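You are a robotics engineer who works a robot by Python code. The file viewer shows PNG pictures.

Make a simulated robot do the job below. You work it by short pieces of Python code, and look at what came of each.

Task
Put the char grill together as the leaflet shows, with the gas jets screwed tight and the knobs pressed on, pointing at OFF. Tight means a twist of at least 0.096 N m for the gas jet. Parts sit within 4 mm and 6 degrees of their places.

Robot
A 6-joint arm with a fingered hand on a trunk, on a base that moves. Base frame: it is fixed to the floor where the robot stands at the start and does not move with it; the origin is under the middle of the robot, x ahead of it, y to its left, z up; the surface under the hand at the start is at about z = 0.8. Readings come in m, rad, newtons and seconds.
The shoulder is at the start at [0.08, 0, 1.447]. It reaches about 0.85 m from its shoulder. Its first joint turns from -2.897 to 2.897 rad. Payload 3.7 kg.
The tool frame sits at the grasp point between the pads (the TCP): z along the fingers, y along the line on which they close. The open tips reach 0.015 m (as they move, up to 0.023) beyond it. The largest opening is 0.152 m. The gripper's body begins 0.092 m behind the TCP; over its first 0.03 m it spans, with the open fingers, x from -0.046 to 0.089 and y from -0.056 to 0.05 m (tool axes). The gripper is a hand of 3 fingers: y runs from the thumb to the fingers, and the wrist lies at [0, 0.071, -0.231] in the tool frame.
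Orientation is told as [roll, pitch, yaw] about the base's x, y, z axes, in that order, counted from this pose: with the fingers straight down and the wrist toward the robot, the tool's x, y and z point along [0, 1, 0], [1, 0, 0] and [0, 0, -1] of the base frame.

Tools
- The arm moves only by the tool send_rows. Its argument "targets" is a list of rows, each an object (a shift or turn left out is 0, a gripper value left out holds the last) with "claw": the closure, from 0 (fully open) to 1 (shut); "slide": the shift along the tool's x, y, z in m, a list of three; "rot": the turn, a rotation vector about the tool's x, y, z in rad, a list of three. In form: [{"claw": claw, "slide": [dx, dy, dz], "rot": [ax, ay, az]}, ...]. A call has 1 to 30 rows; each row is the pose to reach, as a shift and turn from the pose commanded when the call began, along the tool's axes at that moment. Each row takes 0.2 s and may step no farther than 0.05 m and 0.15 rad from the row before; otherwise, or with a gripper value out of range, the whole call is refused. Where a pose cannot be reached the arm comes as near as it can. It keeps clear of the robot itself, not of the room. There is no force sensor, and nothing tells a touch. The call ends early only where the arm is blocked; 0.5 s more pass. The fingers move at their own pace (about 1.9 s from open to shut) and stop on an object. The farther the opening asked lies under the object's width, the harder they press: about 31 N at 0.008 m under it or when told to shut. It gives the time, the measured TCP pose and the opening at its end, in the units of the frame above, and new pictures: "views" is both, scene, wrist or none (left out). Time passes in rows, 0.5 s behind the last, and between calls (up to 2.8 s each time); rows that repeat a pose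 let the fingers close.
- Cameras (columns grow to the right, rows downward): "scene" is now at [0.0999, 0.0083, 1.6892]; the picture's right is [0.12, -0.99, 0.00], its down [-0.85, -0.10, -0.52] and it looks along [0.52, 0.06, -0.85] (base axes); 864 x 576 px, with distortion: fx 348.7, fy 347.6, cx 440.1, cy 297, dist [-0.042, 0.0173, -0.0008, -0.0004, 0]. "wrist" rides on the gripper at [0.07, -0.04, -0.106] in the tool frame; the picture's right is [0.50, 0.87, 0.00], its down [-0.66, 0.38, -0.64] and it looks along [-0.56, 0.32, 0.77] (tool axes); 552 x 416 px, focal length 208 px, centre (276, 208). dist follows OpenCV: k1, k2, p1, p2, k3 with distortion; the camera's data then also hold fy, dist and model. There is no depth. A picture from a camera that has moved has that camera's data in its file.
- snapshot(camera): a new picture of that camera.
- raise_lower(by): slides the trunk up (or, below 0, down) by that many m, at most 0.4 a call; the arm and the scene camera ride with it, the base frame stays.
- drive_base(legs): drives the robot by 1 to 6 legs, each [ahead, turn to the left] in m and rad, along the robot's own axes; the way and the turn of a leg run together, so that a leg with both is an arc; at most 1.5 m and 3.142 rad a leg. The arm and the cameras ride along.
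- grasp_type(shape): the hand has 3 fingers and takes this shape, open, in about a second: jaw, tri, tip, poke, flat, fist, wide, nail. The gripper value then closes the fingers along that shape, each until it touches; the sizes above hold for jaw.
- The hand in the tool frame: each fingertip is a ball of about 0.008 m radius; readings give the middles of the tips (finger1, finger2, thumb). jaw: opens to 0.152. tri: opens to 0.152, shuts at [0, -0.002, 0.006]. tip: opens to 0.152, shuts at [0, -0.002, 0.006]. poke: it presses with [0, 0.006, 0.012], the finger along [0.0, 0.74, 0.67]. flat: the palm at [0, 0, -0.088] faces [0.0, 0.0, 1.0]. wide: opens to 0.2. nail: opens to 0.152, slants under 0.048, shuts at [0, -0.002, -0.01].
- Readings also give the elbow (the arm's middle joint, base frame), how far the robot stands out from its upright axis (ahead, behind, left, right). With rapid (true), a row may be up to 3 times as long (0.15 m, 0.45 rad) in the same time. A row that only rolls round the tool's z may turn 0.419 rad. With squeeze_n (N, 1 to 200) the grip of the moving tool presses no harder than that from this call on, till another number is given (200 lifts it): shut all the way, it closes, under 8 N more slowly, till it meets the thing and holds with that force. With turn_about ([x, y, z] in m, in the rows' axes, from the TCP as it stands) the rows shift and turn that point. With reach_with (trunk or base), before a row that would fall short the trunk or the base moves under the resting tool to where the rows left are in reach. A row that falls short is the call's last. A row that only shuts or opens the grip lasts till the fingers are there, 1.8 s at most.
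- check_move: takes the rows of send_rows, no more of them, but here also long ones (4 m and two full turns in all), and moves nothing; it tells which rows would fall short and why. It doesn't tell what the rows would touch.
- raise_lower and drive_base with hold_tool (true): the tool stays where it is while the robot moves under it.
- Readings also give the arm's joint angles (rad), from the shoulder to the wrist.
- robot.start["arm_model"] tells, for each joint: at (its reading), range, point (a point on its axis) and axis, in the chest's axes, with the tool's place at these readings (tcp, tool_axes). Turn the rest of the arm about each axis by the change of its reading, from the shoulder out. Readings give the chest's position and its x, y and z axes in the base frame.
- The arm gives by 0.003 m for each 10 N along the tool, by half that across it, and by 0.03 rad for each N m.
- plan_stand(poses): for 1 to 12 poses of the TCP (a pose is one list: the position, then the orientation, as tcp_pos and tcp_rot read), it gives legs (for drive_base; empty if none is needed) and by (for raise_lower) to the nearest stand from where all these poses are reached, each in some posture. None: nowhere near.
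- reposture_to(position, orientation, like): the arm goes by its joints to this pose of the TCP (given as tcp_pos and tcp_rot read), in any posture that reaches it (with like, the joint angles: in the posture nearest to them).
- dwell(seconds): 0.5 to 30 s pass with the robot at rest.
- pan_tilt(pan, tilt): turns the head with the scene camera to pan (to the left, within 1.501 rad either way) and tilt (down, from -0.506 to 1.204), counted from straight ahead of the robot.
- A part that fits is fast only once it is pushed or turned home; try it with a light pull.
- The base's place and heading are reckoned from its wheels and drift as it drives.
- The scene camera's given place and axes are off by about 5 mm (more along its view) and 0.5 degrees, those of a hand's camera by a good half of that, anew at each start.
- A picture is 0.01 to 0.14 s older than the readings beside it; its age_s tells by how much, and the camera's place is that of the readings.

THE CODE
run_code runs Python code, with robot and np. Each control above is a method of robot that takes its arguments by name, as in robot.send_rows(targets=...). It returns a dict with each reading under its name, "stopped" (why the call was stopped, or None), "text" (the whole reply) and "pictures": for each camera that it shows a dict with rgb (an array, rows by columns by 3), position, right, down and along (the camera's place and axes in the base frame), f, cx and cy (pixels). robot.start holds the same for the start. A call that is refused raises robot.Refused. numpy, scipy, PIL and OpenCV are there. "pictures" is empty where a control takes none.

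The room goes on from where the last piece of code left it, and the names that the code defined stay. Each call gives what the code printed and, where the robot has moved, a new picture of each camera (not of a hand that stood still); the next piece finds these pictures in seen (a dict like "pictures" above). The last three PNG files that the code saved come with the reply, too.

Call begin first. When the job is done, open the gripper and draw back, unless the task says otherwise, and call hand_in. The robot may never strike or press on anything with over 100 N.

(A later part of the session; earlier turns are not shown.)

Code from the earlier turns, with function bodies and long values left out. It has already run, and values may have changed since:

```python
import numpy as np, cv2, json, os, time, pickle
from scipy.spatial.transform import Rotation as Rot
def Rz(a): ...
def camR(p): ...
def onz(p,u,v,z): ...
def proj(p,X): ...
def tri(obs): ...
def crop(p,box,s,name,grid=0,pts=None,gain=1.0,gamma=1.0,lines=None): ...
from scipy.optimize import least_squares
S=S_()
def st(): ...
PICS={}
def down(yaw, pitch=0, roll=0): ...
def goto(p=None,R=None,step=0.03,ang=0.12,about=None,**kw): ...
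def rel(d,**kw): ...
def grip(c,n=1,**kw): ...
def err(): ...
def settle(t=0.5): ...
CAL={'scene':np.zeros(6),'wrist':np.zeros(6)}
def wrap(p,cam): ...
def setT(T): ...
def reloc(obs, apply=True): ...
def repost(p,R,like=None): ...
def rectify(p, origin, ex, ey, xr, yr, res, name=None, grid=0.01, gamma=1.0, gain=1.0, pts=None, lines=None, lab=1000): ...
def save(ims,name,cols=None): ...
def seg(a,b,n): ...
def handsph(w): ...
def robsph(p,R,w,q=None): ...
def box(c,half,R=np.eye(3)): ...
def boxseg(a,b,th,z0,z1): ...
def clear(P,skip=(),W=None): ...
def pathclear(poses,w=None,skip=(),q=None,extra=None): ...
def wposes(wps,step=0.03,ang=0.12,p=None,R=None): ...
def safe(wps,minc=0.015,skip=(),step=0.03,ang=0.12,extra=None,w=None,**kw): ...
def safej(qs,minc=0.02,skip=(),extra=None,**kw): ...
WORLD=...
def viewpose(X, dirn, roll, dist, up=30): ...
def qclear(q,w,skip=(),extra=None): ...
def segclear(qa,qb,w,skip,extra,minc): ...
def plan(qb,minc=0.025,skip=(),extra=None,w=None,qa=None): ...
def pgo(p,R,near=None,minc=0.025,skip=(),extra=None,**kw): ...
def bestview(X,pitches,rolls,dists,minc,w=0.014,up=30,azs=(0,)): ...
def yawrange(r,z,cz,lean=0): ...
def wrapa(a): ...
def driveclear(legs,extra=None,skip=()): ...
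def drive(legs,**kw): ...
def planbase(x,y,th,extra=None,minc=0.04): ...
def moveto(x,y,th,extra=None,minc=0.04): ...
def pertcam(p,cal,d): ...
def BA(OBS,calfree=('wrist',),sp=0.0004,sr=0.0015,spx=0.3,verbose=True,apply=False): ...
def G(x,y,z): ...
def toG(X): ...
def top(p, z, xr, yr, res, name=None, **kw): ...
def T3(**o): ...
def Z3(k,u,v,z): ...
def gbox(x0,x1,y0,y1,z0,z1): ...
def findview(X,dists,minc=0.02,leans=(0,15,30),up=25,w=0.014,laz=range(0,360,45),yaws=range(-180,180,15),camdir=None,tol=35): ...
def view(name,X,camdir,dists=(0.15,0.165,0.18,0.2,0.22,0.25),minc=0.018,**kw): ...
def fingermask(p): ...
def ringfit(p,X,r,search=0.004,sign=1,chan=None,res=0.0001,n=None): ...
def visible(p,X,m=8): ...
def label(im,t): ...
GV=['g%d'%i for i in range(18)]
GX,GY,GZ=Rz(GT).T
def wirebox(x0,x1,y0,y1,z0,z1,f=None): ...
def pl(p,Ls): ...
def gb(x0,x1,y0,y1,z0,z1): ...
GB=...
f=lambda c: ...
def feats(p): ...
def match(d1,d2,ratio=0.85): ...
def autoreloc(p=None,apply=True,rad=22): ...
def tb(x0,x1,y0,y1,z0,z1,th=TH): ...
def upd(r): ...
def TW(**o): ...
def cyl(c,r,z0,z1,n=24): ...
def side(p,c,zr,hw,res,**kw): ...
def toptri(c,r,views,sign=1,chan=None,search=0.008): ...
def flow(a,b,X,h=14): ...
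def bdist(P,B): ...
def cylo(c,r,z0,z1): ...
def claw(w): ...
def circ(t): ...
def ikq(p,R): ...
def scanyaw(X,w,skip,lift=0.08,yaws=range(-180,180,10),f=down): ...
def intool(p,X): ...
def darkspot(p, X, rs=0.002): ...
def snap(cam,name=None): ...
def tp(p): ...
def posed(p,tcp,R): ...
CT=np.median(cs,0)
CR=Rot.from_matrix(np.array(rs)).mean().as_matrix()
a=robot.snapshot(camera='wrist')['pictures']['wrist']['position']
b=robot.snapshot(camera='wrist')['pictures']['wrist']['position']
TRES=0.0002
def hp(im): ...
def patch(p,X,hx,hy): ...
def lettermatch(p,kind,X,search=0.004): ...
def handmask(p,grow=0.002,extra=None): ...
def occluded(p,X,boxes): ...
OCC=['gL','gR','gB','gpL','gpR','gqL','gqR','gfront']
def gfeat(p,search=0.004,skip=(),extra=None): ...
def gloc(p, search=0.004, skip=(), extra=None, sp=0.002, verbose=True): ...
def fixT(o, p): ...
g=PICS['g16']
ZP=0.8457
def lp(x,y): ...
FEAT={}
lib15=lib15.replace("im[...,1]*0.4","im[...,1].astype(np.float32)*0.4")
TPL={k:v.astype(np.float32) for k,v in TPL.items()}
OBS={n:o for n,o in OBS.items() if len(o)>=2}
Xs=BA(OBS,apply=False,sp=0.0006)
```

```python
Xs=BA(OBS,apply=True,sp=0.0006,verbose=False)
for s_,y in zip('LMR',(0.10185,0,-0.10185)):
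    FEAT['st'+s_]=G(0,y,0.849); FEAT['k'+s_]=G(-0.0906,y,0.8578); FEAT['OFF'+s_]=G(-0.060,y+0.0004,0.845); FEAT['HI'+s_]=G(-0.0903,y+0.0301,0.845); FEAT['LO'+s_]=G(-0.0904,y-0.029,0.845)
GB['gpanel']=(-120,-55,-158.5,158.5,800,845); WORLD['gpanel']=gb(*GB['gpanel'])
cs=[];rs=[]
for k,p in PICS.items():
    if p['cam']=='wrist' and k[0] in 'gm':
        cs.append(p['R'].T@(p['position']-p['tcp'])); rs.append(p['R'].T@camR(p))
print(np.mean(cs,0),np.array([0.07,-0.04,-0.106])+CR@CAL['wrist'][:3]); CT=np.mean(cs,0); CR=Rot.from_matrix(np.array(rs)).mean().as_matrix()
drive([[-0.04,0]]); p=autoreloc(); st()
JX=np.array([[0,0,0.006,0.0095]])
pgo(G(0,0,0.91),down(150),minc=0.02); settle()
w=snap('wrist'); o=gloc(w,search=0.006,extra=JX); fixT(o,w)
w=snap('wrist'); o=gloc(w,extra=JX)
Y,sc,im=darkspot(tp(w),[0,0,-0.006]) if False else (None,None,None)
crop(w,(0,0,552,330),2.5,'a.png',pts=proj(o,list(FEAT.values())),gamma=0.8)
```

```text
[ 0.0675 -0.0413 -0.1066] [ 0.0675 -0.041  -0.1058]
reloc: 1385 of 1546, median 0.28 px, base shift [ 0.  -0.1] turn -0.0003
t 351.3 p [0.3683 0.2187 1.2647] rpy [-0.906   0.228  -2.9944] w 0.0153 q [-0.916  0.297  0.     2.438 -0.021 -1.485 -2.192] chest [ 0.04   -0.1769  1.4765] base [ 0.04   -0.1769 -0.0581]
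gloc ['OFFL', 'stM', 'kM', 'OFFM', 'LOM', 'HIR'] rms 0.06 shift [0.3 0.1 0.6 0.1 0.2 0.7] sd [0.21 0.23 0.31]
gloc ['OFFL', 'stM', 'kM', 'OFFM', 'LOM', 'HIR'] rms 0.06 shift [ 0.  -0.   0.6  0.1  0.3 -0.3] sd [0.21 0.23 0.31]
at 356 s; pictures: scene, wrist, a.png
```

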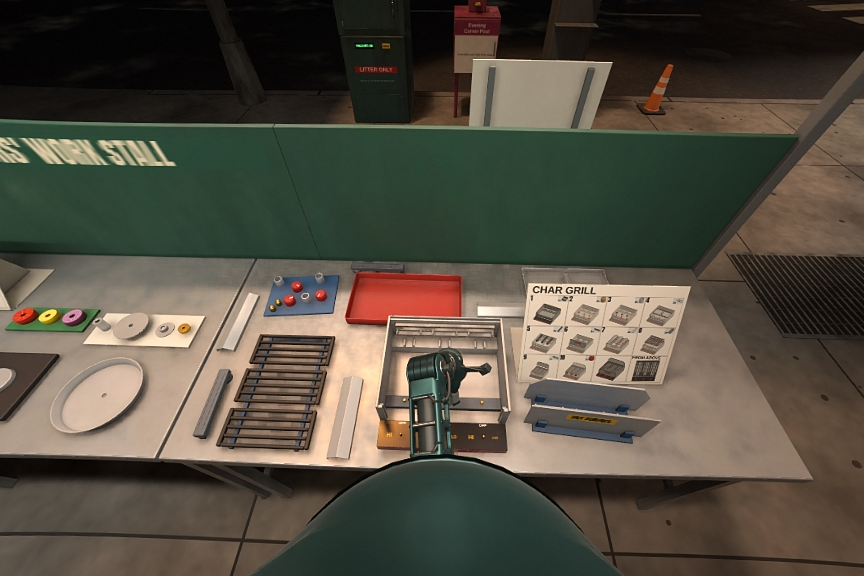

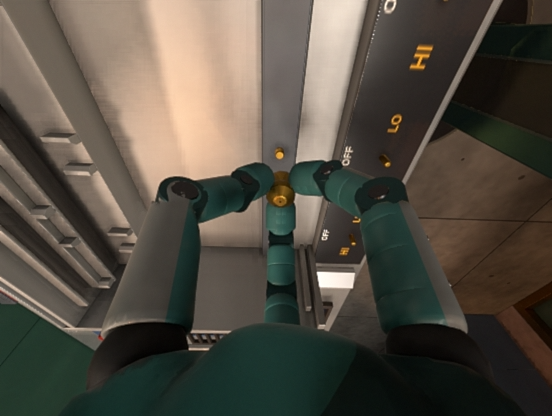

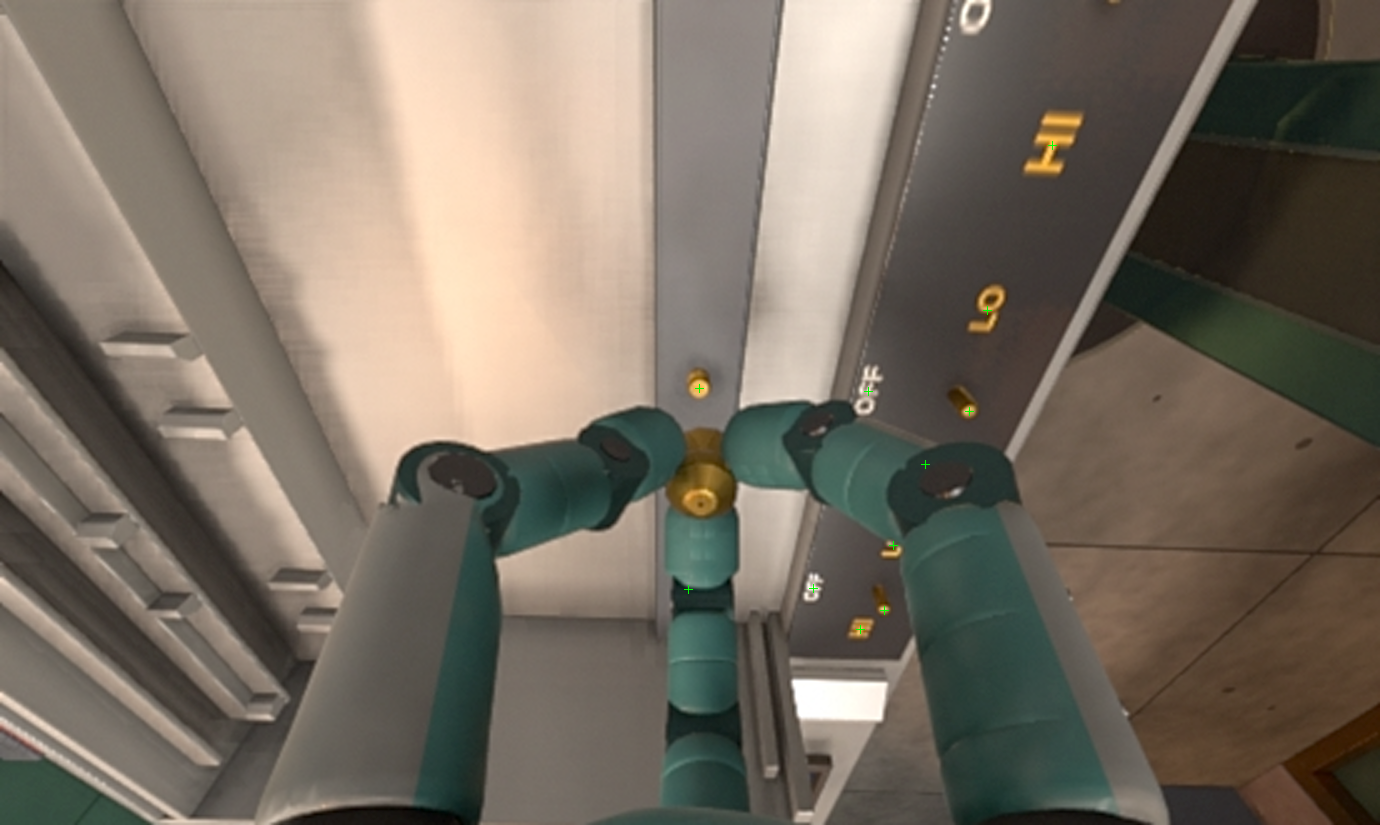

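```python
def jet_in_hand(w,z=-0.006):
    q=tp(w); n=np.array([0,0,-1.])
    Y,sc,im=ringfit(q,np.array([0,0,z]),0.0042,search=0.005,res=0.00015,n=n)
    Y2,sc2,im2=ringfit(q,Y,0.0008,search=0.0015,sign=-1,n=n)
    return Y2,sc2
Y,sc=jet_in_hand(w); print(Y*1000,sc,circ(S.tips))
q=tp(w)
ims=[crop(x,(250,160,312,222),10,None,gamma=0.6,lines=[proj(q,L) for L in cyl(Y,0.0093,0.0,0.0155)] if i else None) for x in (w,) for i in (0,1)]
save(ims,'a.png')
```

```text
[-0.55 -0.65 -6.  ] 6.6036935 (array([ 0.0004, -0.0005]), np.float64(0.014416142263529854))
at 356 s; pictures: a.png
```

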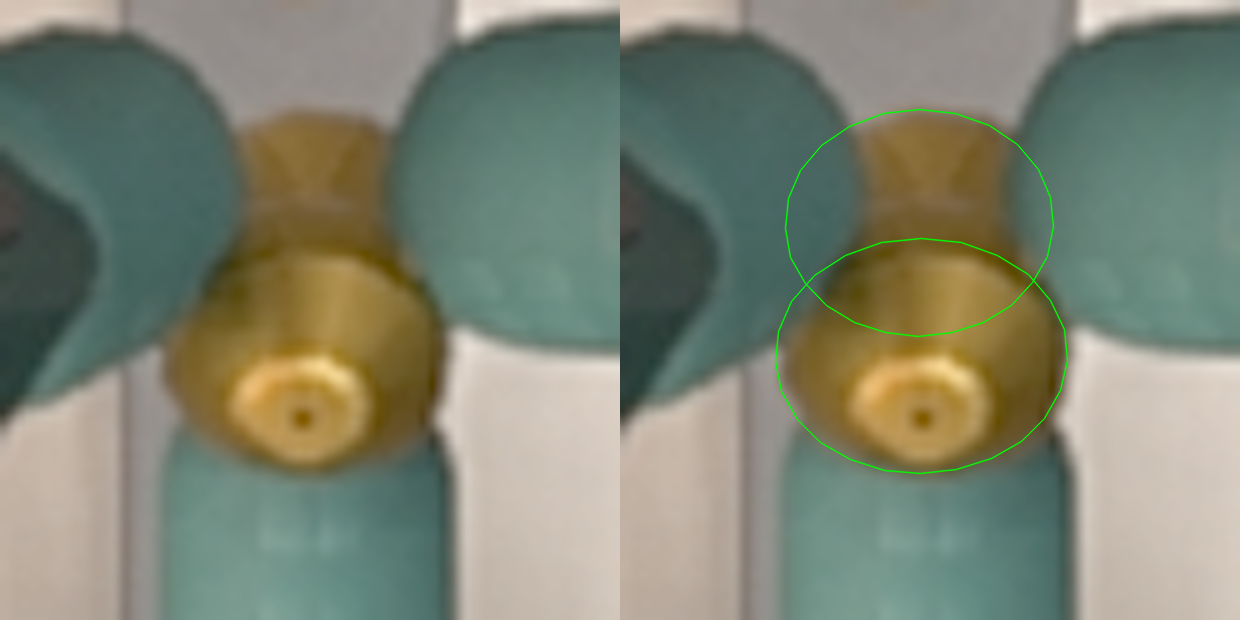

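```python
lib16=r'''
def vloc(skip=(),extra=None,verbose=False):
    w=snap('wrist'); o=gloc(w,search=0.003,skip=skip,extra=extra,sp=0.001,verbose=verbose); return o
def servo(ptool,X,tol=0.0004,n=5,skip=(),extra=None,zc=True,verbose=True):
    for i in range(n):
        o=vloc(skip,extra); e=np.array(X)-(o['tcp']+o['R']@ptool)
        if verbose: print('  servo err',np.round(e*1000,2),len(o['F']))
        if not zc: e[2]=0
        if np.hypot(*e[:2])<tol and abs(e[2])<0.001: break
        if np.linalg.norm(e)>0.008: raise RuntimeError('servo error too large')
        if i<n-1: goto(S.pc+e*(1 if i==0 else 0.8))
    return o
'''
open('lib16.py','w').write(lib16); exec(lib16)
JB=np.array([-0.0005,-0.0006,0.0165])
R=down(160)
goto(G(0,0,0.849+0.012)-R@JB,R,step=0.015); settle()
o=servo(JB,G(0,0,0.849+0.012),skip=('stM',),extra=JX)
rel([0,0,-0.009]); o=servo(JB,G(0,0,0.849+0.003),skip=('stM',),extra=JX)
ims=[crop(o,(235,135,325,225),5,None,gamma=0.6)]
for i in range(4):
    rel([0,0,-0.002]); settle(); o=vloc(('stM',),JX); Y,sc=jet_in_hand(o)
    print('cmd',np.round(toG(S.pc+S.Rc@JB)*1000,1),'vis',np.round(toG(o['tcp']+o['R']@JB)*1000,1),'meas',np.round(toG(S.p+S.R@JB)*1000,1),'jet',np.round(Y*1000,2),S.w)
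    ims.append(crop(o,(235,135,325,225),5,None,gamma=0.6))
    if np.hypot(Y[0]+0.00055,Y[1]+0.00065)>0.0008: break
save(ims,'a.png',3)
```

```text
servo err [-0.44  0.47  0.51] 5
  servo err [ 0.7   0.39 -0.38] 5
  servo err [-0.95  0.48  0.12] 5
  servo err [ 0.24  0.39 -0.63] 5
  servo err [ 0.24 -0.71 -0.32] 4
  servo err [-0.12  0.79  0.17] 5
  servo err [ 0.84 -0.2   1.2 ] 5
  servo err [ 0.46 -0.94  0.03] 4
  servo err [-0.75  0.08  0.14] 4
  servo err [ 0.42 -0.01  0.43] 5
cmd [ -0.2   1.4 851.1] vis [ -0.2  -0.1 849.5] meas [ -0.3  -0.4 849.6] jet [ 1.8  0.1 -6. ] 0.0144
at 365 s; pictures: scene, wrist, a.png
```

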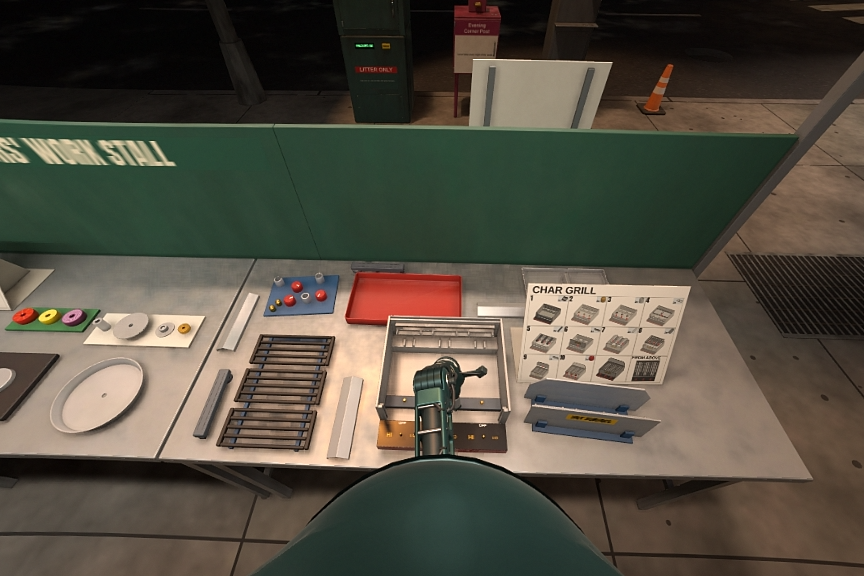

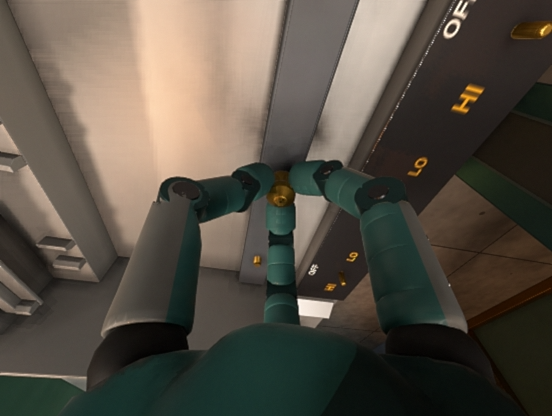

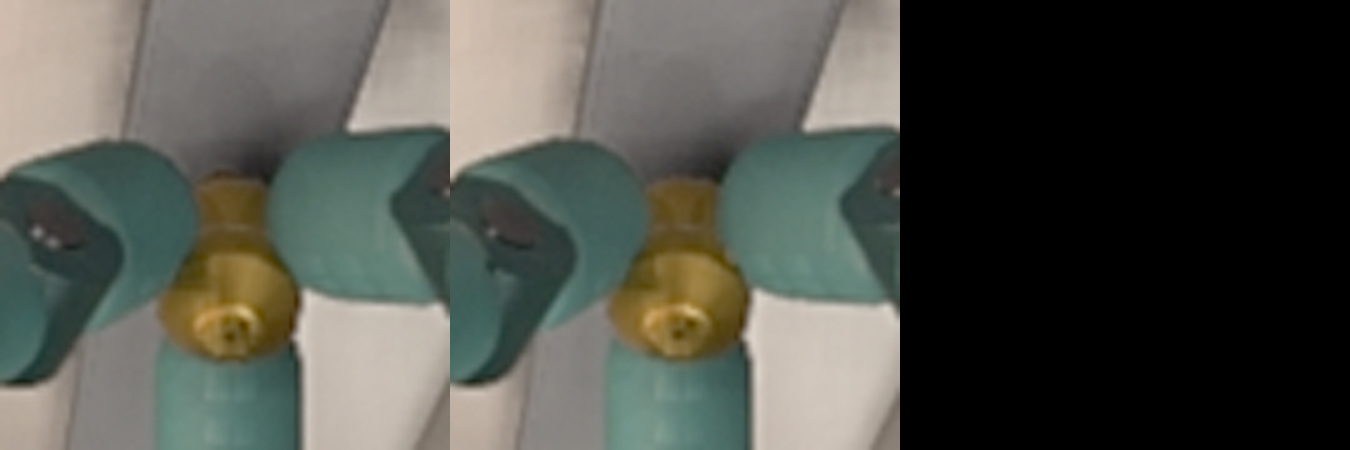

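```python
def flowuv(a,b,uv,h=9):
    ga=cv2.cvtColor(a['rgb'],cv2.COLOR_RGB2GRAY); gb_=cv2.cvtColor(b['rgb'],cv2.COLOR_RGB2GRAY)
    u,v=[int(round(x)) for x in uv]; f=lambda g:cv2.resize(g,None,fx=5,fy=5,interpolation=cv2.INTER_CUBIC).astype(np.float32)
    hpf=lambda g:g-cv2.GaussianBlur(g,(0,0),20)
    A=hpf(f(ga[v-h-6:v+h+7,u-h-6:u+h+7]))[30:-30,30:-30]; B=hpf(f(gb_[v-h-6:v+h+7,u-h-6:u+h+7]))
    m=cv2.matchTemplate(B,A,cv2.TM_CCOEFF_NORMED); i,j=np.unravel_index(m.argmax(),m.shape)
    return np.array([j-30,i-30])/5.,round(float(m.max()),2)
ref=o; ims=[]
def report(o,pt,ref=None,uv=(280,197)):
    print('cmd',np.round(toG(S.pc+S.Rc@pt)*1000,1),'vis',np.round(toG(o['tcp']+o['R']@pt)*1000,1),'meas',np.round(toG(S.p+S.R@pt)*1000,1),'w',S.w,'' if ref is None else flowuv(ref,o,uv))
for i in range(4):
    rel([0,0,-0.002]); settle(); o=vloc(('stM',),JX); report(o,JB,ref)
    ims.append(crop(o,(235,135,325,225),4,None,gamma=0.6))
    if np.abs(flowuv(ref,o,(280,197))[0]).max()>0.7: break
save(ims,'a.png',4)
```

```text
cmd [ -0.2   1.4 849.1] vis [ -0.3  -0.1 849.5] meas [ -0.4  -0.4 849.6] w 0.0145 (array([0., 0.]), 0.98)
cmd [ -0.2   1.4 847.1] vis [ -0.4  -0.  847. ] meas [ -0.4   0.3 847.2] w 0.0152 (array([0.2, 0.2]), 0.95)
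cmd [ -0.2   1.4 845.1] vis [ -0.    0.4 844.8] meas [ -0.9  -0.2 844.5] w 0.0152 (array([0. , 0.2]), 0.94)
cmd [ -0.2   1.4 843.1] vis [  0.4   0.7 842.3] meas [  0.1   1.  842.5] w 0.0147 (array([ 0.6, -0.6]), 0.87)
at 370 s; pictures: scene, wrist, a.png
```

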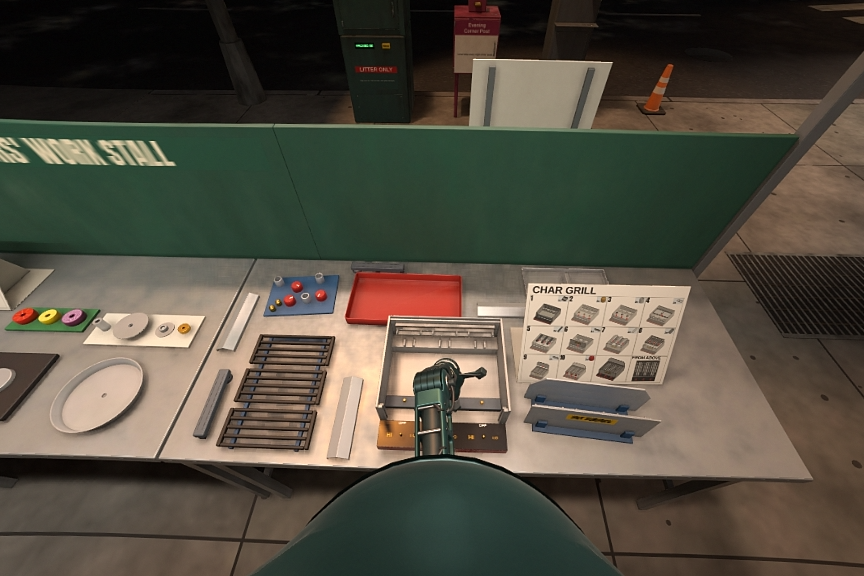

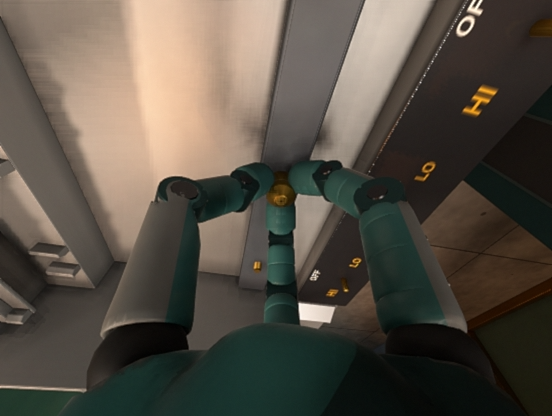

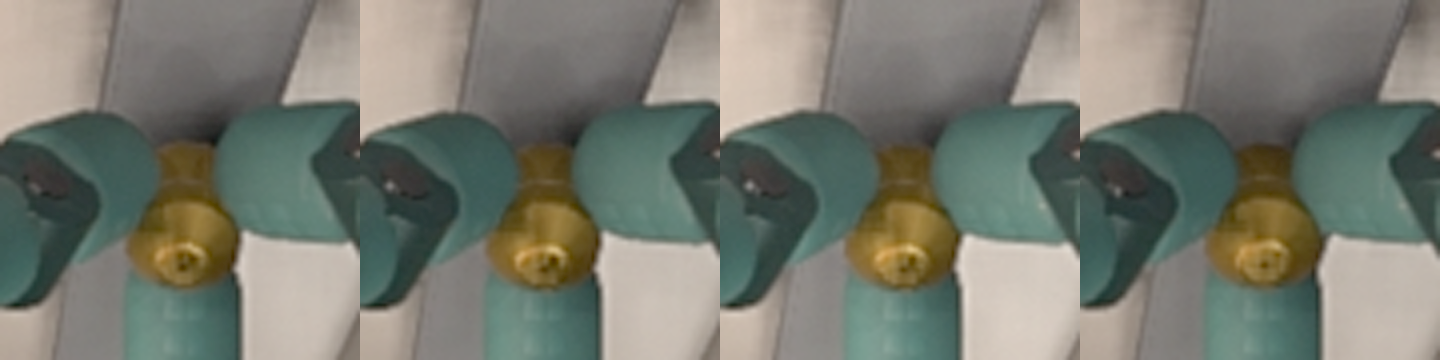

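```python
ims=[]
for i in range(3):
    rel([0,0,-0.0015]); settle(); o=vloc(('stM',),JX); report(o,JB,ref)
    ims.append(crop(o,(235,135,325,225),4,None,gamma=0.6))
    if flowuv(ref,o,(280,197))[0][1]>0.7 or (o['tcp']-S.pc)[2]>0.001: break
save(ims,'a.png',4)
```

```text
cmd [ -0.2   1.4 841.6] vis [  0.8   0.5 841.9] meas [  1.7   0.1 840.8] w 0.0142 (array([0.8, 0. ]), 0.87)
cmd [ -0.2   1.4 840.1] vis [  0.8   0.6 841.1] meas [  1.2   1.1 841.8] w 0.0149 (array([1. , 0.4]), 0.88)
at 373 s; pictures: scene, wrist, a.png
```

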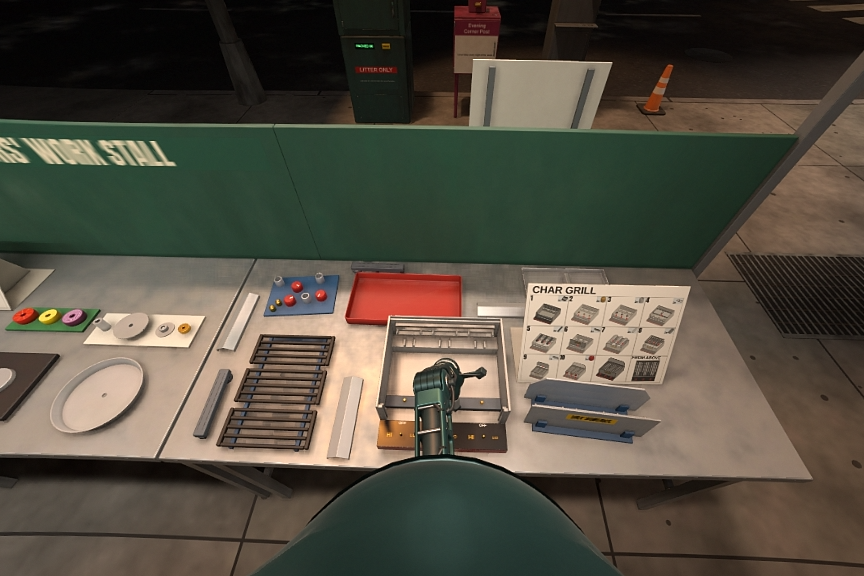

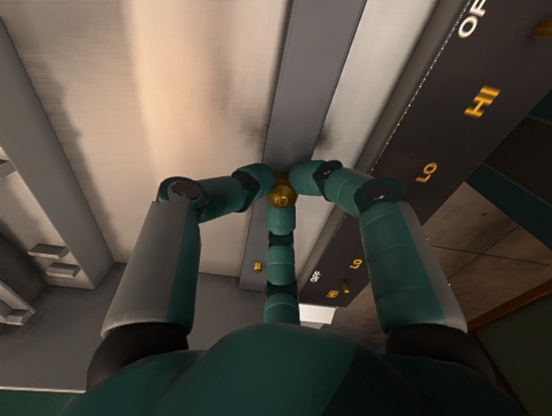

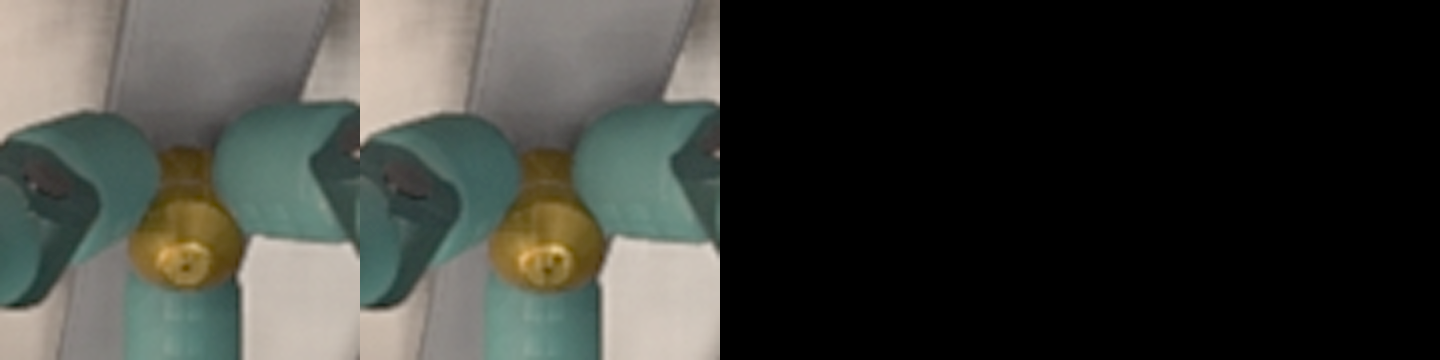

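```python
def jcrop(o,t='',s=5): return label(crop(o,(256,166,306,216),s,None,gamma=0.55),t)
ims=[jcrop(o,'160')]; SEQ=[o]
C=G(0,0,0); pc0=S.pc.copy()
for yaw in (140,110,80,50,20,-10,-40,-70,-100,-130,-160):
    goto(None,down(yaw),ang=0.07); settle(0.5)
    try: o=vloc(('stM',),JX)
    except RuntimeError: o=snap('wrist')
    SEQ.append(o); e=toG(o['tcp'])-[0,0,0]
    print(yaw,'cmd',np.round(toG(S.pc)*1000,1),'vis',np.round(e*1000,1),len(o.get('F',[])),'rot err',np.round(err()[1],2),'w',S.w,flowuv(ref,o,(280,197)))
    ims.append(jcrop(o,str(yaw)))
    if np.hypot(*e[:2])>0.001: rel(-0.7*(GX*e[0]+GY*e[1]))
save(ims,'a.png',6)
```

```text
140 cmd [ -0.9   1.1 856.6] vis [  0.4  -0.1 857.8] 2 rot err [ 0.    0.   -0.18] w 0.015 (array([0.8, 1. ]), 0.64)
110 cmd [ -0.9   1.1 856.6] vis [  0.4  -0.2 857.4] 8 rot err [-0.16 -0.06  0.2 ] w 0.0147 (array([1.4, 1.8]), 0.48)
80 cmd [ -0.9   1.1 856.6] vis [  0.4  -0.3 857.2] 6 rot err [-0.18 -0.03  0.12] w 0.0153 (array([1.8, 1.8]), 0.35)
50 cmd [ -0.9   1.1 856.6] vis [  0.2  -0.3 857.1] 5 rot err [-0.18  0.23 -0.14] w 0.015 (array([2.4, 2.8]), 0.37)
20 cmd [ -0.9   1.1 856.6] vis [  0.3  -0.2 856.8] 8 rot err [0.16 0.24 0.18] w 0.0152 (array([1.4, 1.6]), 0.53)
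-10 cmd [ -0.9   1.1 856.6] vis [ -0.2  -0.8 856.2] 4 rot err [0.03 0.52 0.22] w 0.0142 (array([2.8, 1. ]), 0.56)
-40 cmd [ -0.9   1.1 856.6] vis [ -0.   -0.  856.4] 3 rot err [0.15 0.18 0.14] w 0.0149 (array([2.2, 1. ]), 0.7)
-70 cmd [ -0.9   1.1 856.6] vis [ -0.4   0.3 856.9] 6 rot err [-0.08  0.22  0.29] w 0.0146 (array([2. , 0.4]), 0.56)
-100 cmd [ -0.9   1.1 856.6] vis [ -0.1   0.4 856.4] 8 rot err [ 0.26  0.13 -0.02] w 0.0148 (array([1.6, 0.8]), 0.54)
-130 cmd [ -0.9   1.1 856.6] vis [  0.    0.4 856.5] 4 rot err [ 0.31 -0.34  0.07] w 0.0148 (array([-2.6,  0. ]), 0.4)
-160 cmd [ -0.9   1.1 856.6] vis [  0.2   0.3 856.3] 8 rot err [ 0.21 -0.41  0.16] w 0.0148 (array([-5.8,  1.6]), 0.31)
at 401 s; pictures: scene, wrist, a.png
```

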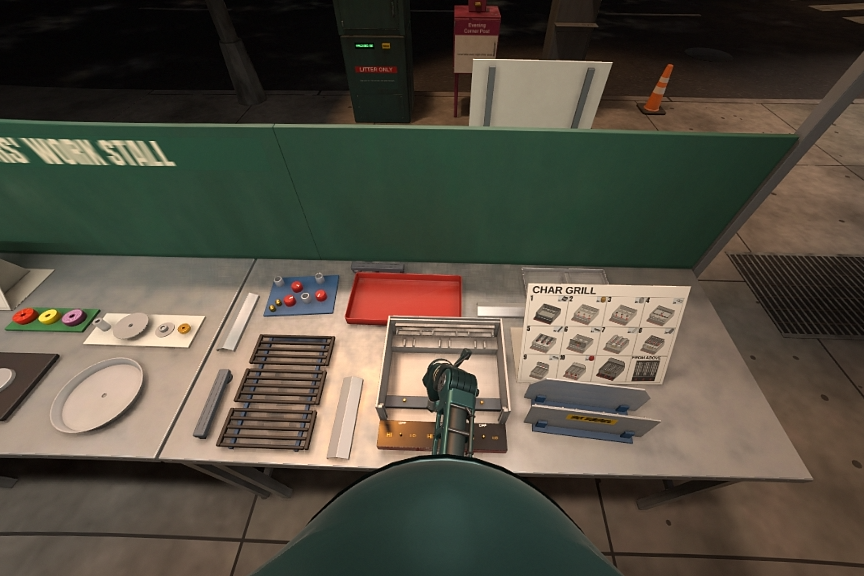

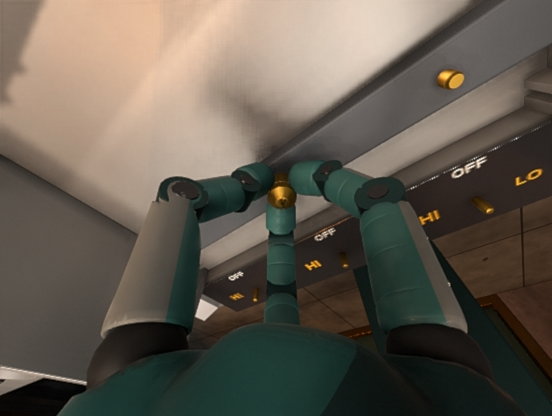

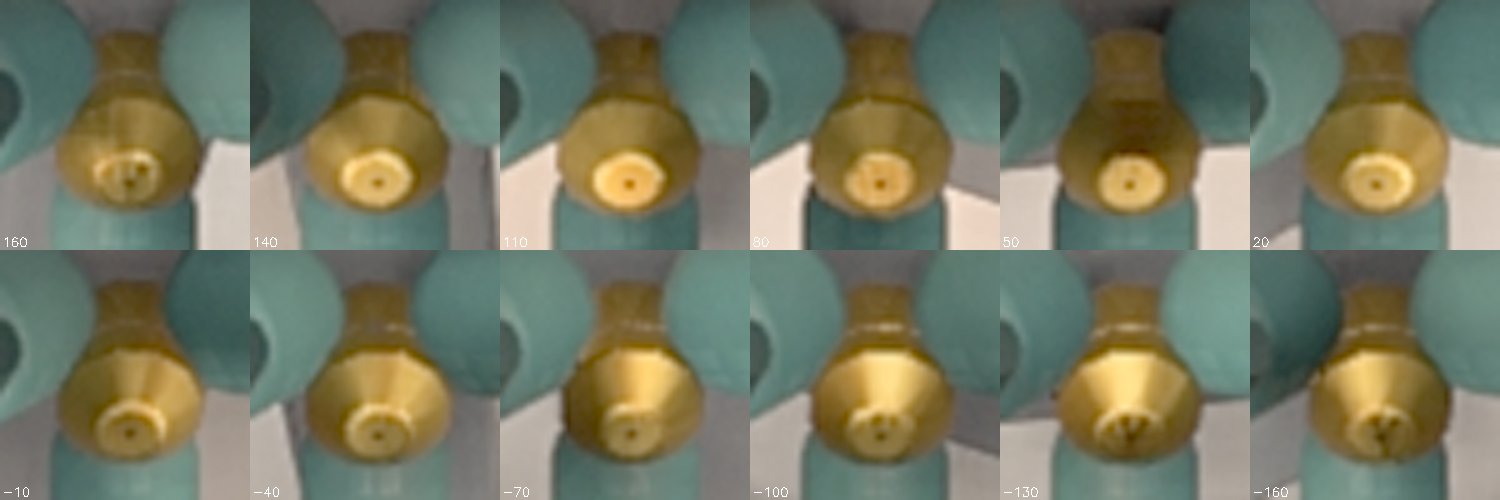

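```python
lib17=r'''
def orifice(o,X):
    best=None
    Y2,sc,im=ringfit(o,np.array(X),0.0008,search=0.002,sign=-1)
    return proj(o,Y2)[0],sc
def polar(o,c,z,r0,r1,n=360,m=40):
    A=np.arange(n)*2*np.pi/n; Rr=np.linspace(r0,r1,m)
    X=np.stack([c[0]+Rr[:,None]*np.cos(A),c[1]+Rr[:,None]*np.sin(A),np.zeros((m,n))+(z if np.isscalar(z) else np.interp(Rr,[r0,r1],z)[:,None])],-1)
    uv=proj(o,X.reshape(-1,3)).astype(np.float32)
    return cv2.remap(o['rgb'],uv[:,0].reshape(m,n),uv[:,1].reshape(m,n),cv2.INTER_CUBIC)
'''
open('lib17.py','w').write(lib17); exec(lib17)
grip(claw(0.032)); print(S.w)
VS=[]
for yaw in (-160,-80,0,80,160):
    goto(None,down(yaw),ang=0.14); settle(); VS.append(vloc(('stM',),JX))
X0=G(0,0,0.863); obs=[(o,*orifice(o,X0)[0]) for o in VS]; X,res=tri(obs); print(toG(X)*1000,res)
save([crop(o,(250,160,312,222),6,None,gamma=0.6,pts=[uv]) for o,*uv in obs],'a.png',5)
save([cv2.resize(np.vstack([polar(o,X,[X[2],X[2]-0.0055],0.0045,0.0092)[::2],polar(o,X,X[2]-0.0055,0.0075,0.011)]),None,fx=4,fy=2) for o in VS],'b.png',1)
```

```text
0.0314
[  0.28    -0.5661 862.6878] [array([1.33, 1.61]), array([ 0.76, -1.07]), array([-0.2 , -0.43]), array([-0.94, -1.18]), array([-1.77,  1.2 ])]
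at 415 s; pictures: scene, wrist, a.png, b.png
```

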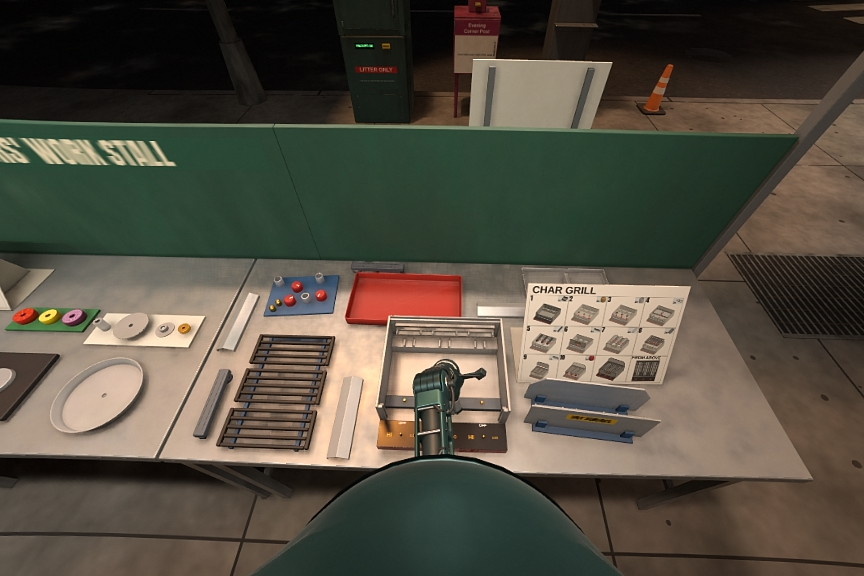

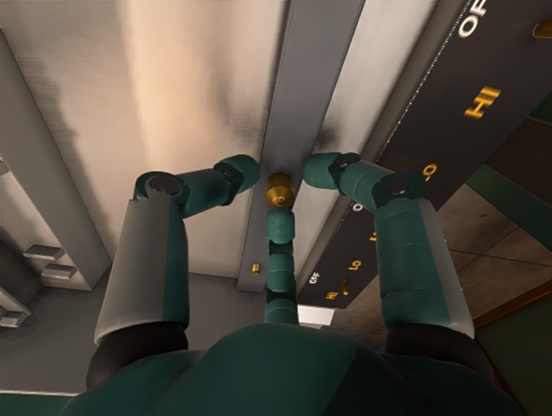

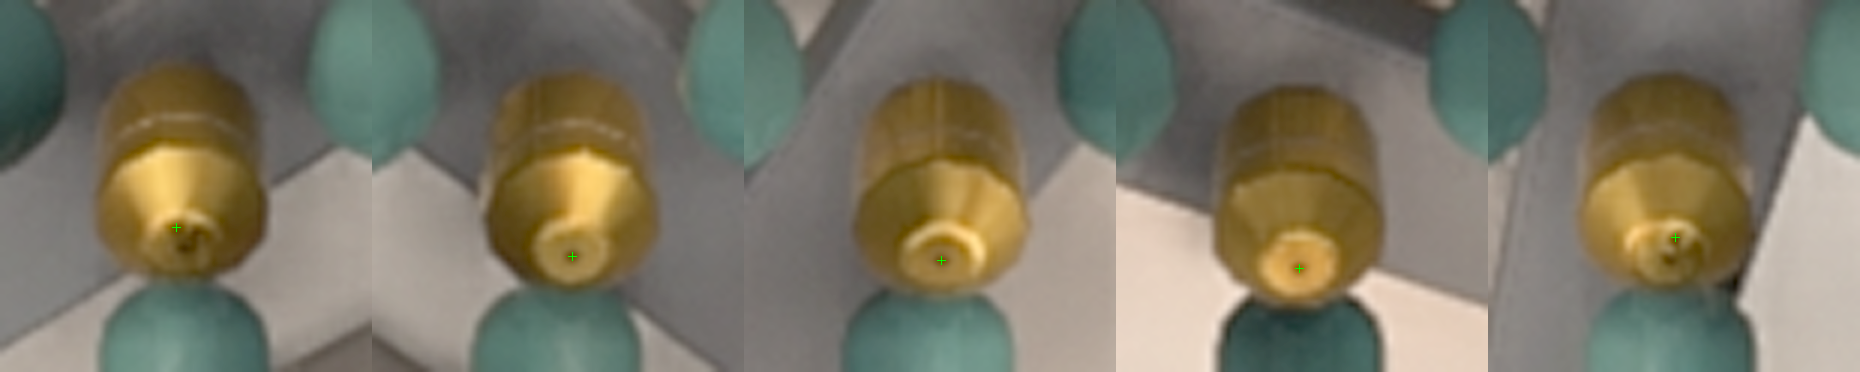

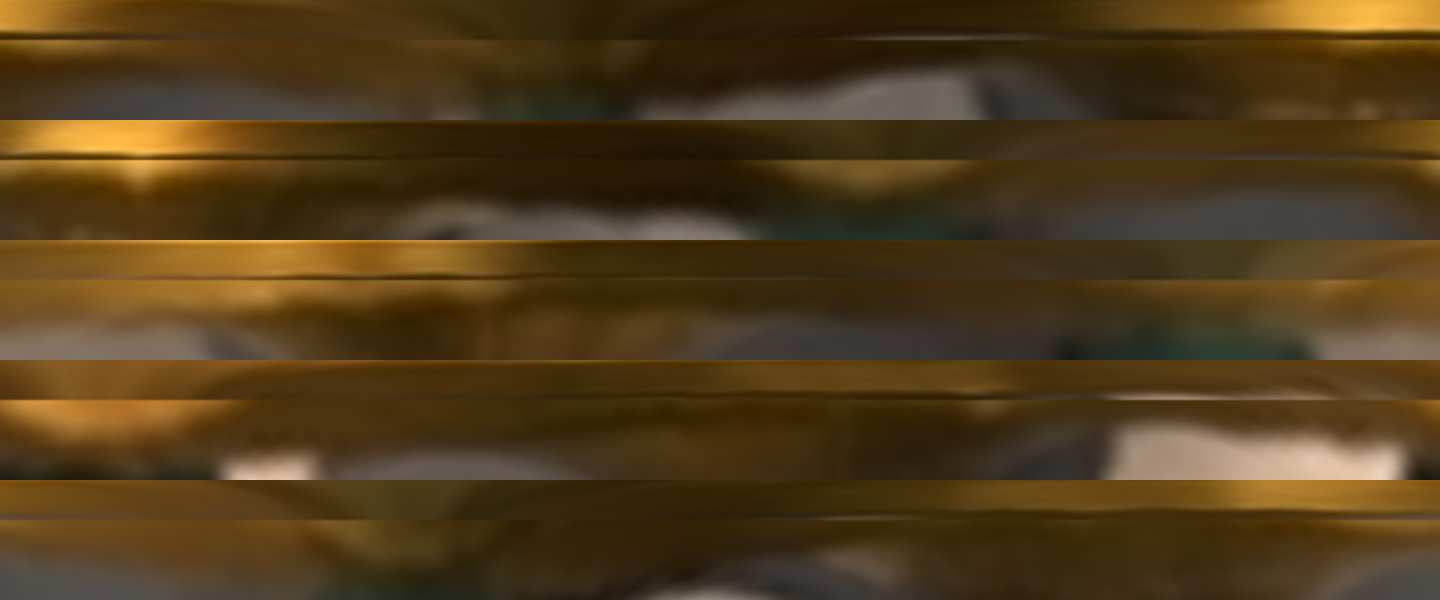

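```python
lib18=r'''
def shoulder(o,c,z,half=65,r0=0.0072,r1=0.0108):
    # radius of the cone's lower edge on the side facing the camera
    az=np.arctan2(*(o['position']-c)[[1,0]]); n=360; m=72
    P=polar(o,c,z,r0,r1,n,m).astype(np.float32); g=np.log(P[...,0]+P[...,1]+10)
    g=cv2.GaussianBlur(g,(0,0),1.5); d=-(g[2:]-g[:-2])
    idx=(int(round(np.degrees(az)))+np.arange(-half,half+1))%360; D=d[:,idx]
    # follow one ridge
    sc=D/np.maximum(D.max(0),1e-3); acc=sc[:,0].copy(); bp=[]
    for j in range(1,D.shape[1]):
        st_=np.stack([np.roll(acc,1)-0.02,acc,np.roll(acc,-1)-0.02]); b=st_.argmax(0); bp.append(b); acc=st_.max(0)+sc[:,j]
    i=acc.argmax(); path=[i]
    for b in bp[::-1]: i=(i+b[i]-1)%len(acc); path.append(i)
    path=np.clip(np.array(path[::-1]),1,len(acc)-2); J=np.arange(len(path))
    a,b,c_=D[path-1,J],D[path,J],D[path+1,J]; sub=np.clip(0.5*(a-c_)/np.minimum(a-2*b+c_,-1e-6),-1,1)
    r=r0+(path+1+sub)*(r1-r0)/(m-1)
    return np.radians(np.round(np.degrees(az))+np.arange(-half,half+1)),r,b
def phase(o,c,z,N=12,**kw):
    th,r,wt=shoulder(o,c,z,**kw); t=(th-th.mean())
    A=np.c_[np.ones_like(t),t,t**2,t**3,t**4,np.cos(N*th),np.sin(N*th)]; W=np.sqrt(np.maximum(wt,0)/wt.max())
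    x=np.linalg.lstsq(A*W[:,None],r*W,rcond=None)[0]; res=np.sqrt(np.average((A@x-r)**2,weights=W**2))
    return round(np.degrees(np.arctan2(x[-1],x[-2]))/N%(360/N),1),round(np.hypot(x[-1],x[-2])*1000,3),round(res*1000,3)
'''
open('lib18.py','w').write(lib18); exec(lib18)
X,res=tri(obs[1:4]); print(toG(X)*1000,res)
for o in VS:
    c=onz(o,*proj(o,X)[0],X[2])
    print([(N,phase(o,X,X[2]-0.0055,N)) for N in (10,12,14,16)])
for o in SEQ:
    print(phase(o,X,X[2]-0.0055,12,half=40))
```

```text
[  0.0408  -0.0614 863.8871] [array([-0.06, -0.07]), array([-0.04,  0.07]), array([-0.01,  0.  ])]
[(10, (np.float64(12.3), np.float64(0.093), np.float64(0.091))), (12, (np.float64(5.0), np.float64(0.12), np.float64(0.074))), (14, (np.float64(1.4), np.float64(0.075), np.float64(0.098))), (16, (np.float64(0.4), np.float64(0.052), np.float64(0.105)))]
[(10, (np.float64(34.1), np.float64(0.108), np.float64(0.107))), (12, (np.float64(2.5), np.float64(0.113), np.float64(0.105))), (14, (np.float64(2.5), np.float64(0.021), np.float64(0.13))), (16, (np.float64(0.4), np.float64(0.081), np.float64(0.118)))]
[(10, (np.float64(17.4), np.float64(0.14), np.float64(0.105))), (12, (np.float64(1.9), np.float64(0.19), np.float64(0.064))), (14, (np.float64(16.4), np.float64(0.132), np.float64(0.108))), (16, (np.float64(4.8), np.float64(0.065), np.float64(0.134)))]
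[(10, (np.float64(29.9), np.float64(0.112), np.float64(0.11))), (12, (np.float64(2.6), np.float64(0.126), np.float64(0.103))), (14, (np.float64(9.9), np.float64(0.067), np.float64(0.126))), (16, (np.float64(19.3), np.float64(0.055), np.float64(0.129)))]
[(10, (np.float64(20.4), np.float64(0.061), np.float64(0.112))), (12, (np.float64(3.5), np.float64(0.105), np.float64(0.095))), (14, (np.float64(18.1), np.float64(0.078), np.float64(0.107))), (16, (np.float64(8.8), np.float64(0.022), np.float64(0.119)))]
(np.float64(19.3), np.float64(0.038), np.float64(0.097))
(np.float64(0.9), np.float64(0.053), np.float64(0.099))
(np.float64(11.0), np.float64(0.055), np.float64(0.062))
(np.float64(1.0), np.float64(0.13), np.float64(0.079))
(np.float64(29.0), np.float64(0.092), np.float64(0.075))
(np.float64(1.9), np.float64(0.068), np.float64(0.069))
(np.float64(1.2), np.float64(0.155), np.float64(0.068))
(np.float64(2.6), np.float64(0.163), np.float64(0.074))
(np.float64(23.4), np.float64(0.065), np.float64(0.085))
(np.float64(2.4), np.float64(0.147), np.float64(0.06))
(np.float64(6.4), np.float64(0.135), np.float64(0.064))
(np.float64(6.3), np.float64(0.112), np.float64(0.062))
at 415 s; pictures: none, as the robot has not moved
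```

```python
JZ=X[2]
def jetc(o,c0,z):
    # the jet's axis in this picture, from its outline rather than the hand's reading
    return np.array([c0[0],c0[1],z])
e=toG(VS[-1]['tcp']); print(e)
o=servo(np.zeros(3),G(0,0,0.8572),tol=0.0007,n=3,skip=('stM',),extra=JX)
grip(1.0,squeeze_n=12); grip(1.0,n=3)
SEQ2=[]
for yaw in range(160,39,-15):
    goto(None,down(yaw),ang=0.07); o=vloc(('stM',),JX); SEQ2.append(o); e=toG(o['tcp'])
    print(yaw,np.round(e*1000,1),S.w,[float(x) for x in phase(o,X,X[2]-0.0055,12,half=45)])
save([jcrop(o,s=4) for o in SEQ2],'a.png',9)
```

```text
[-0.0013  0.0004  0.8559]
  servo err [ 1.24 -0.45  1.26] 4
  servo err [-0.    0.66  0.09] 4
160 [  0.3  -0.5 856.5] 0.0148 [3.7, 0.219, 0.081]
145 [  0.4  -0.8 856.6] 0.0148 [22.8, 0.242, 0.069]
130 [  0.5  -1.2 856.9] 0.0148 [10.9, 0.113, 0.159]
115 [  0.3  -1.  856.8] 0.0152 [19.9, 0.093, 0.059]
100 [  0.   -0.8 856.6] 0.0153 [5.3, 0.081, 0.083]
85 [ -0.2  -0.6 856.6] 0.0152 [23.2, 0.178, 0.081]
70 [ -0.2  -0.5 856.8] 0.0151 [3.3, 0.093, 0.077]
55 [ -0.5  -0.7 857.1] 0.0146 [15.7, 0.381, 0.424]
40 [ -0.3  -0.6 856.9] 0.014 [6.1, 0.195, 0.054]
at 428 s; pictures: scene, wrist, a.png
```

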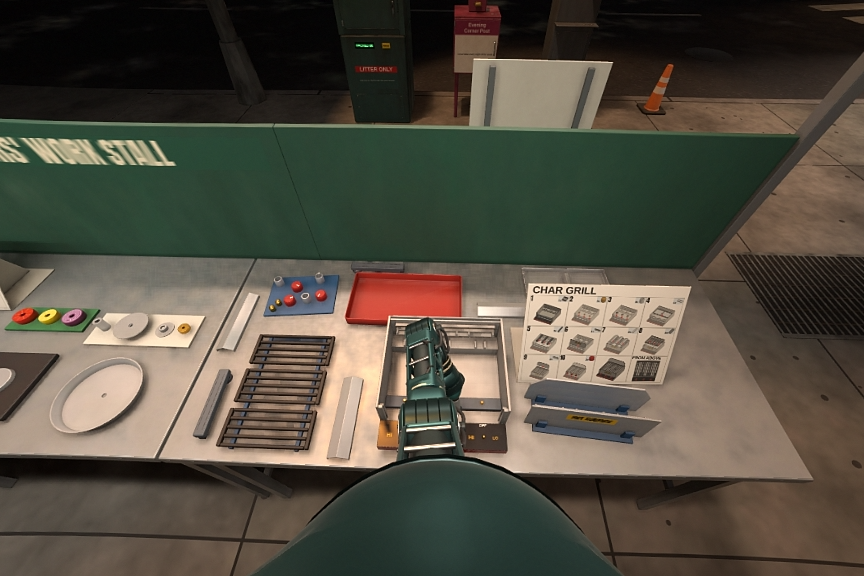

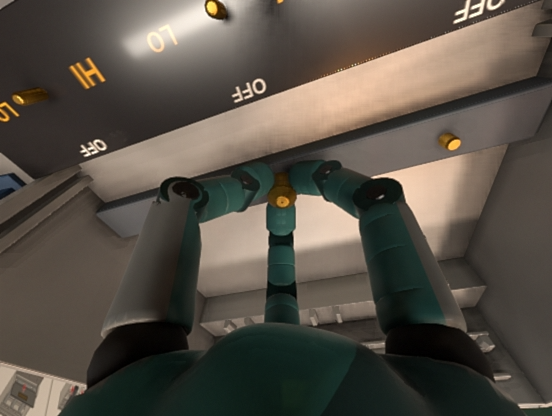

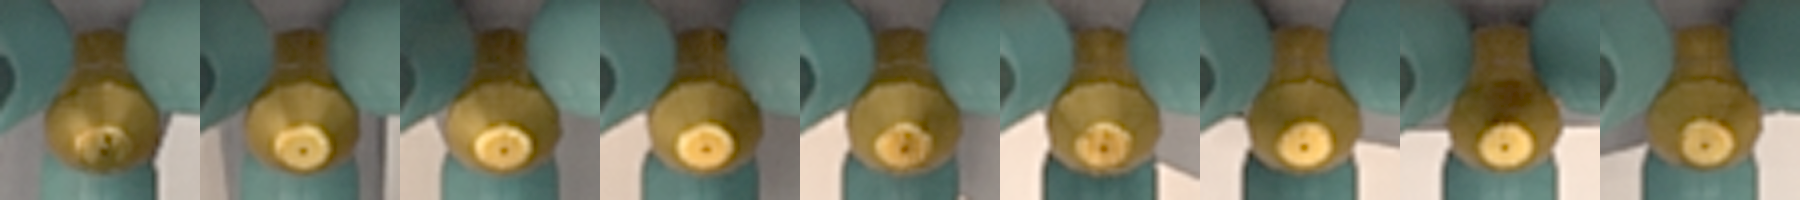

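```python
SEQ3=[]
for yaw in range(25,-156,-15):
    goto(None,down(yaw),ang=0.07); o=vloc(('stM',),JX); SEQ3.append(o); e=toG(o['tcp'])
    uv,sc=orifice(o,X); Y=onz(o,*uv,X[2])
    print(yaw,np.round(e*1000,1),S.w,[float(x) for x in phase(o,X,X[2]-0.0055,12,half=45)],np.round(uv,1),round(sc,1))
save([jcrop(o,s=4) for o in SEQ3],'a.png',7)
```

```text
25 [ -0.5  -0.4 856.9] 0.014 [19.3, 0.14, 0.097] [281.8 202.2] 7.0
10 [ -0.3   0.1 856.7] 0.0144 [2.8, 0.081, 0.062] [281.4 202.4] 6.6
-5 [ -0.2   0.3 856.8] 0.0152 [17.6, 0.071, 0.068] [281.3 202.5] 5.5
-20 [  0.1   0.3 856.6] 0.0151 [3.0, 0.092, 0.072] [280.9 202.4] 5.9
-35 [  0.1   0.7 856.9] 0.0149 [14.5, 0.066, 0.067] [281.1 202.3] 6.1
-50 [  0.4   0.4 856.8] 0.0153 [26.1, 0.029, 0.095] [282.2 199.8] 4.9
-65 [  0.7   0.4 856.4] 0.0149 [5.2, 0.054, 0.061] [280.8 202.5] 3.7
-80 [  0.9   0.3 856.9] 0.0149 [8.0, 0.153, 0.073] [280.5 202.5] 6.0
-95 [  1.1   0.1 856.7] 0.0149 [25.5, 0.147, 0.092] [280.1 202.6] 5.7
-110 [  1.5  -0.7 857.1] 0.0146 [9.5, 0.046, 0.096] [276.7 200.7] 5.6
-125 [  1.2  -0.6 856.7] 0.0146 [24.2, 0.102, 0.079] [280.2 203.1] 4.3
-140 [  1.2  -0.6 856.4] 0.0151 [12.6, 0.157, 0.099] [280.8 203.4] 4.5
-155 [  0.9  -0.8 856.5] 0.0153 [28.5, 0.174, 0.094] [280.7 203.3] 4.4
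at 445 s; pictures: scene, wrist, a.png
```

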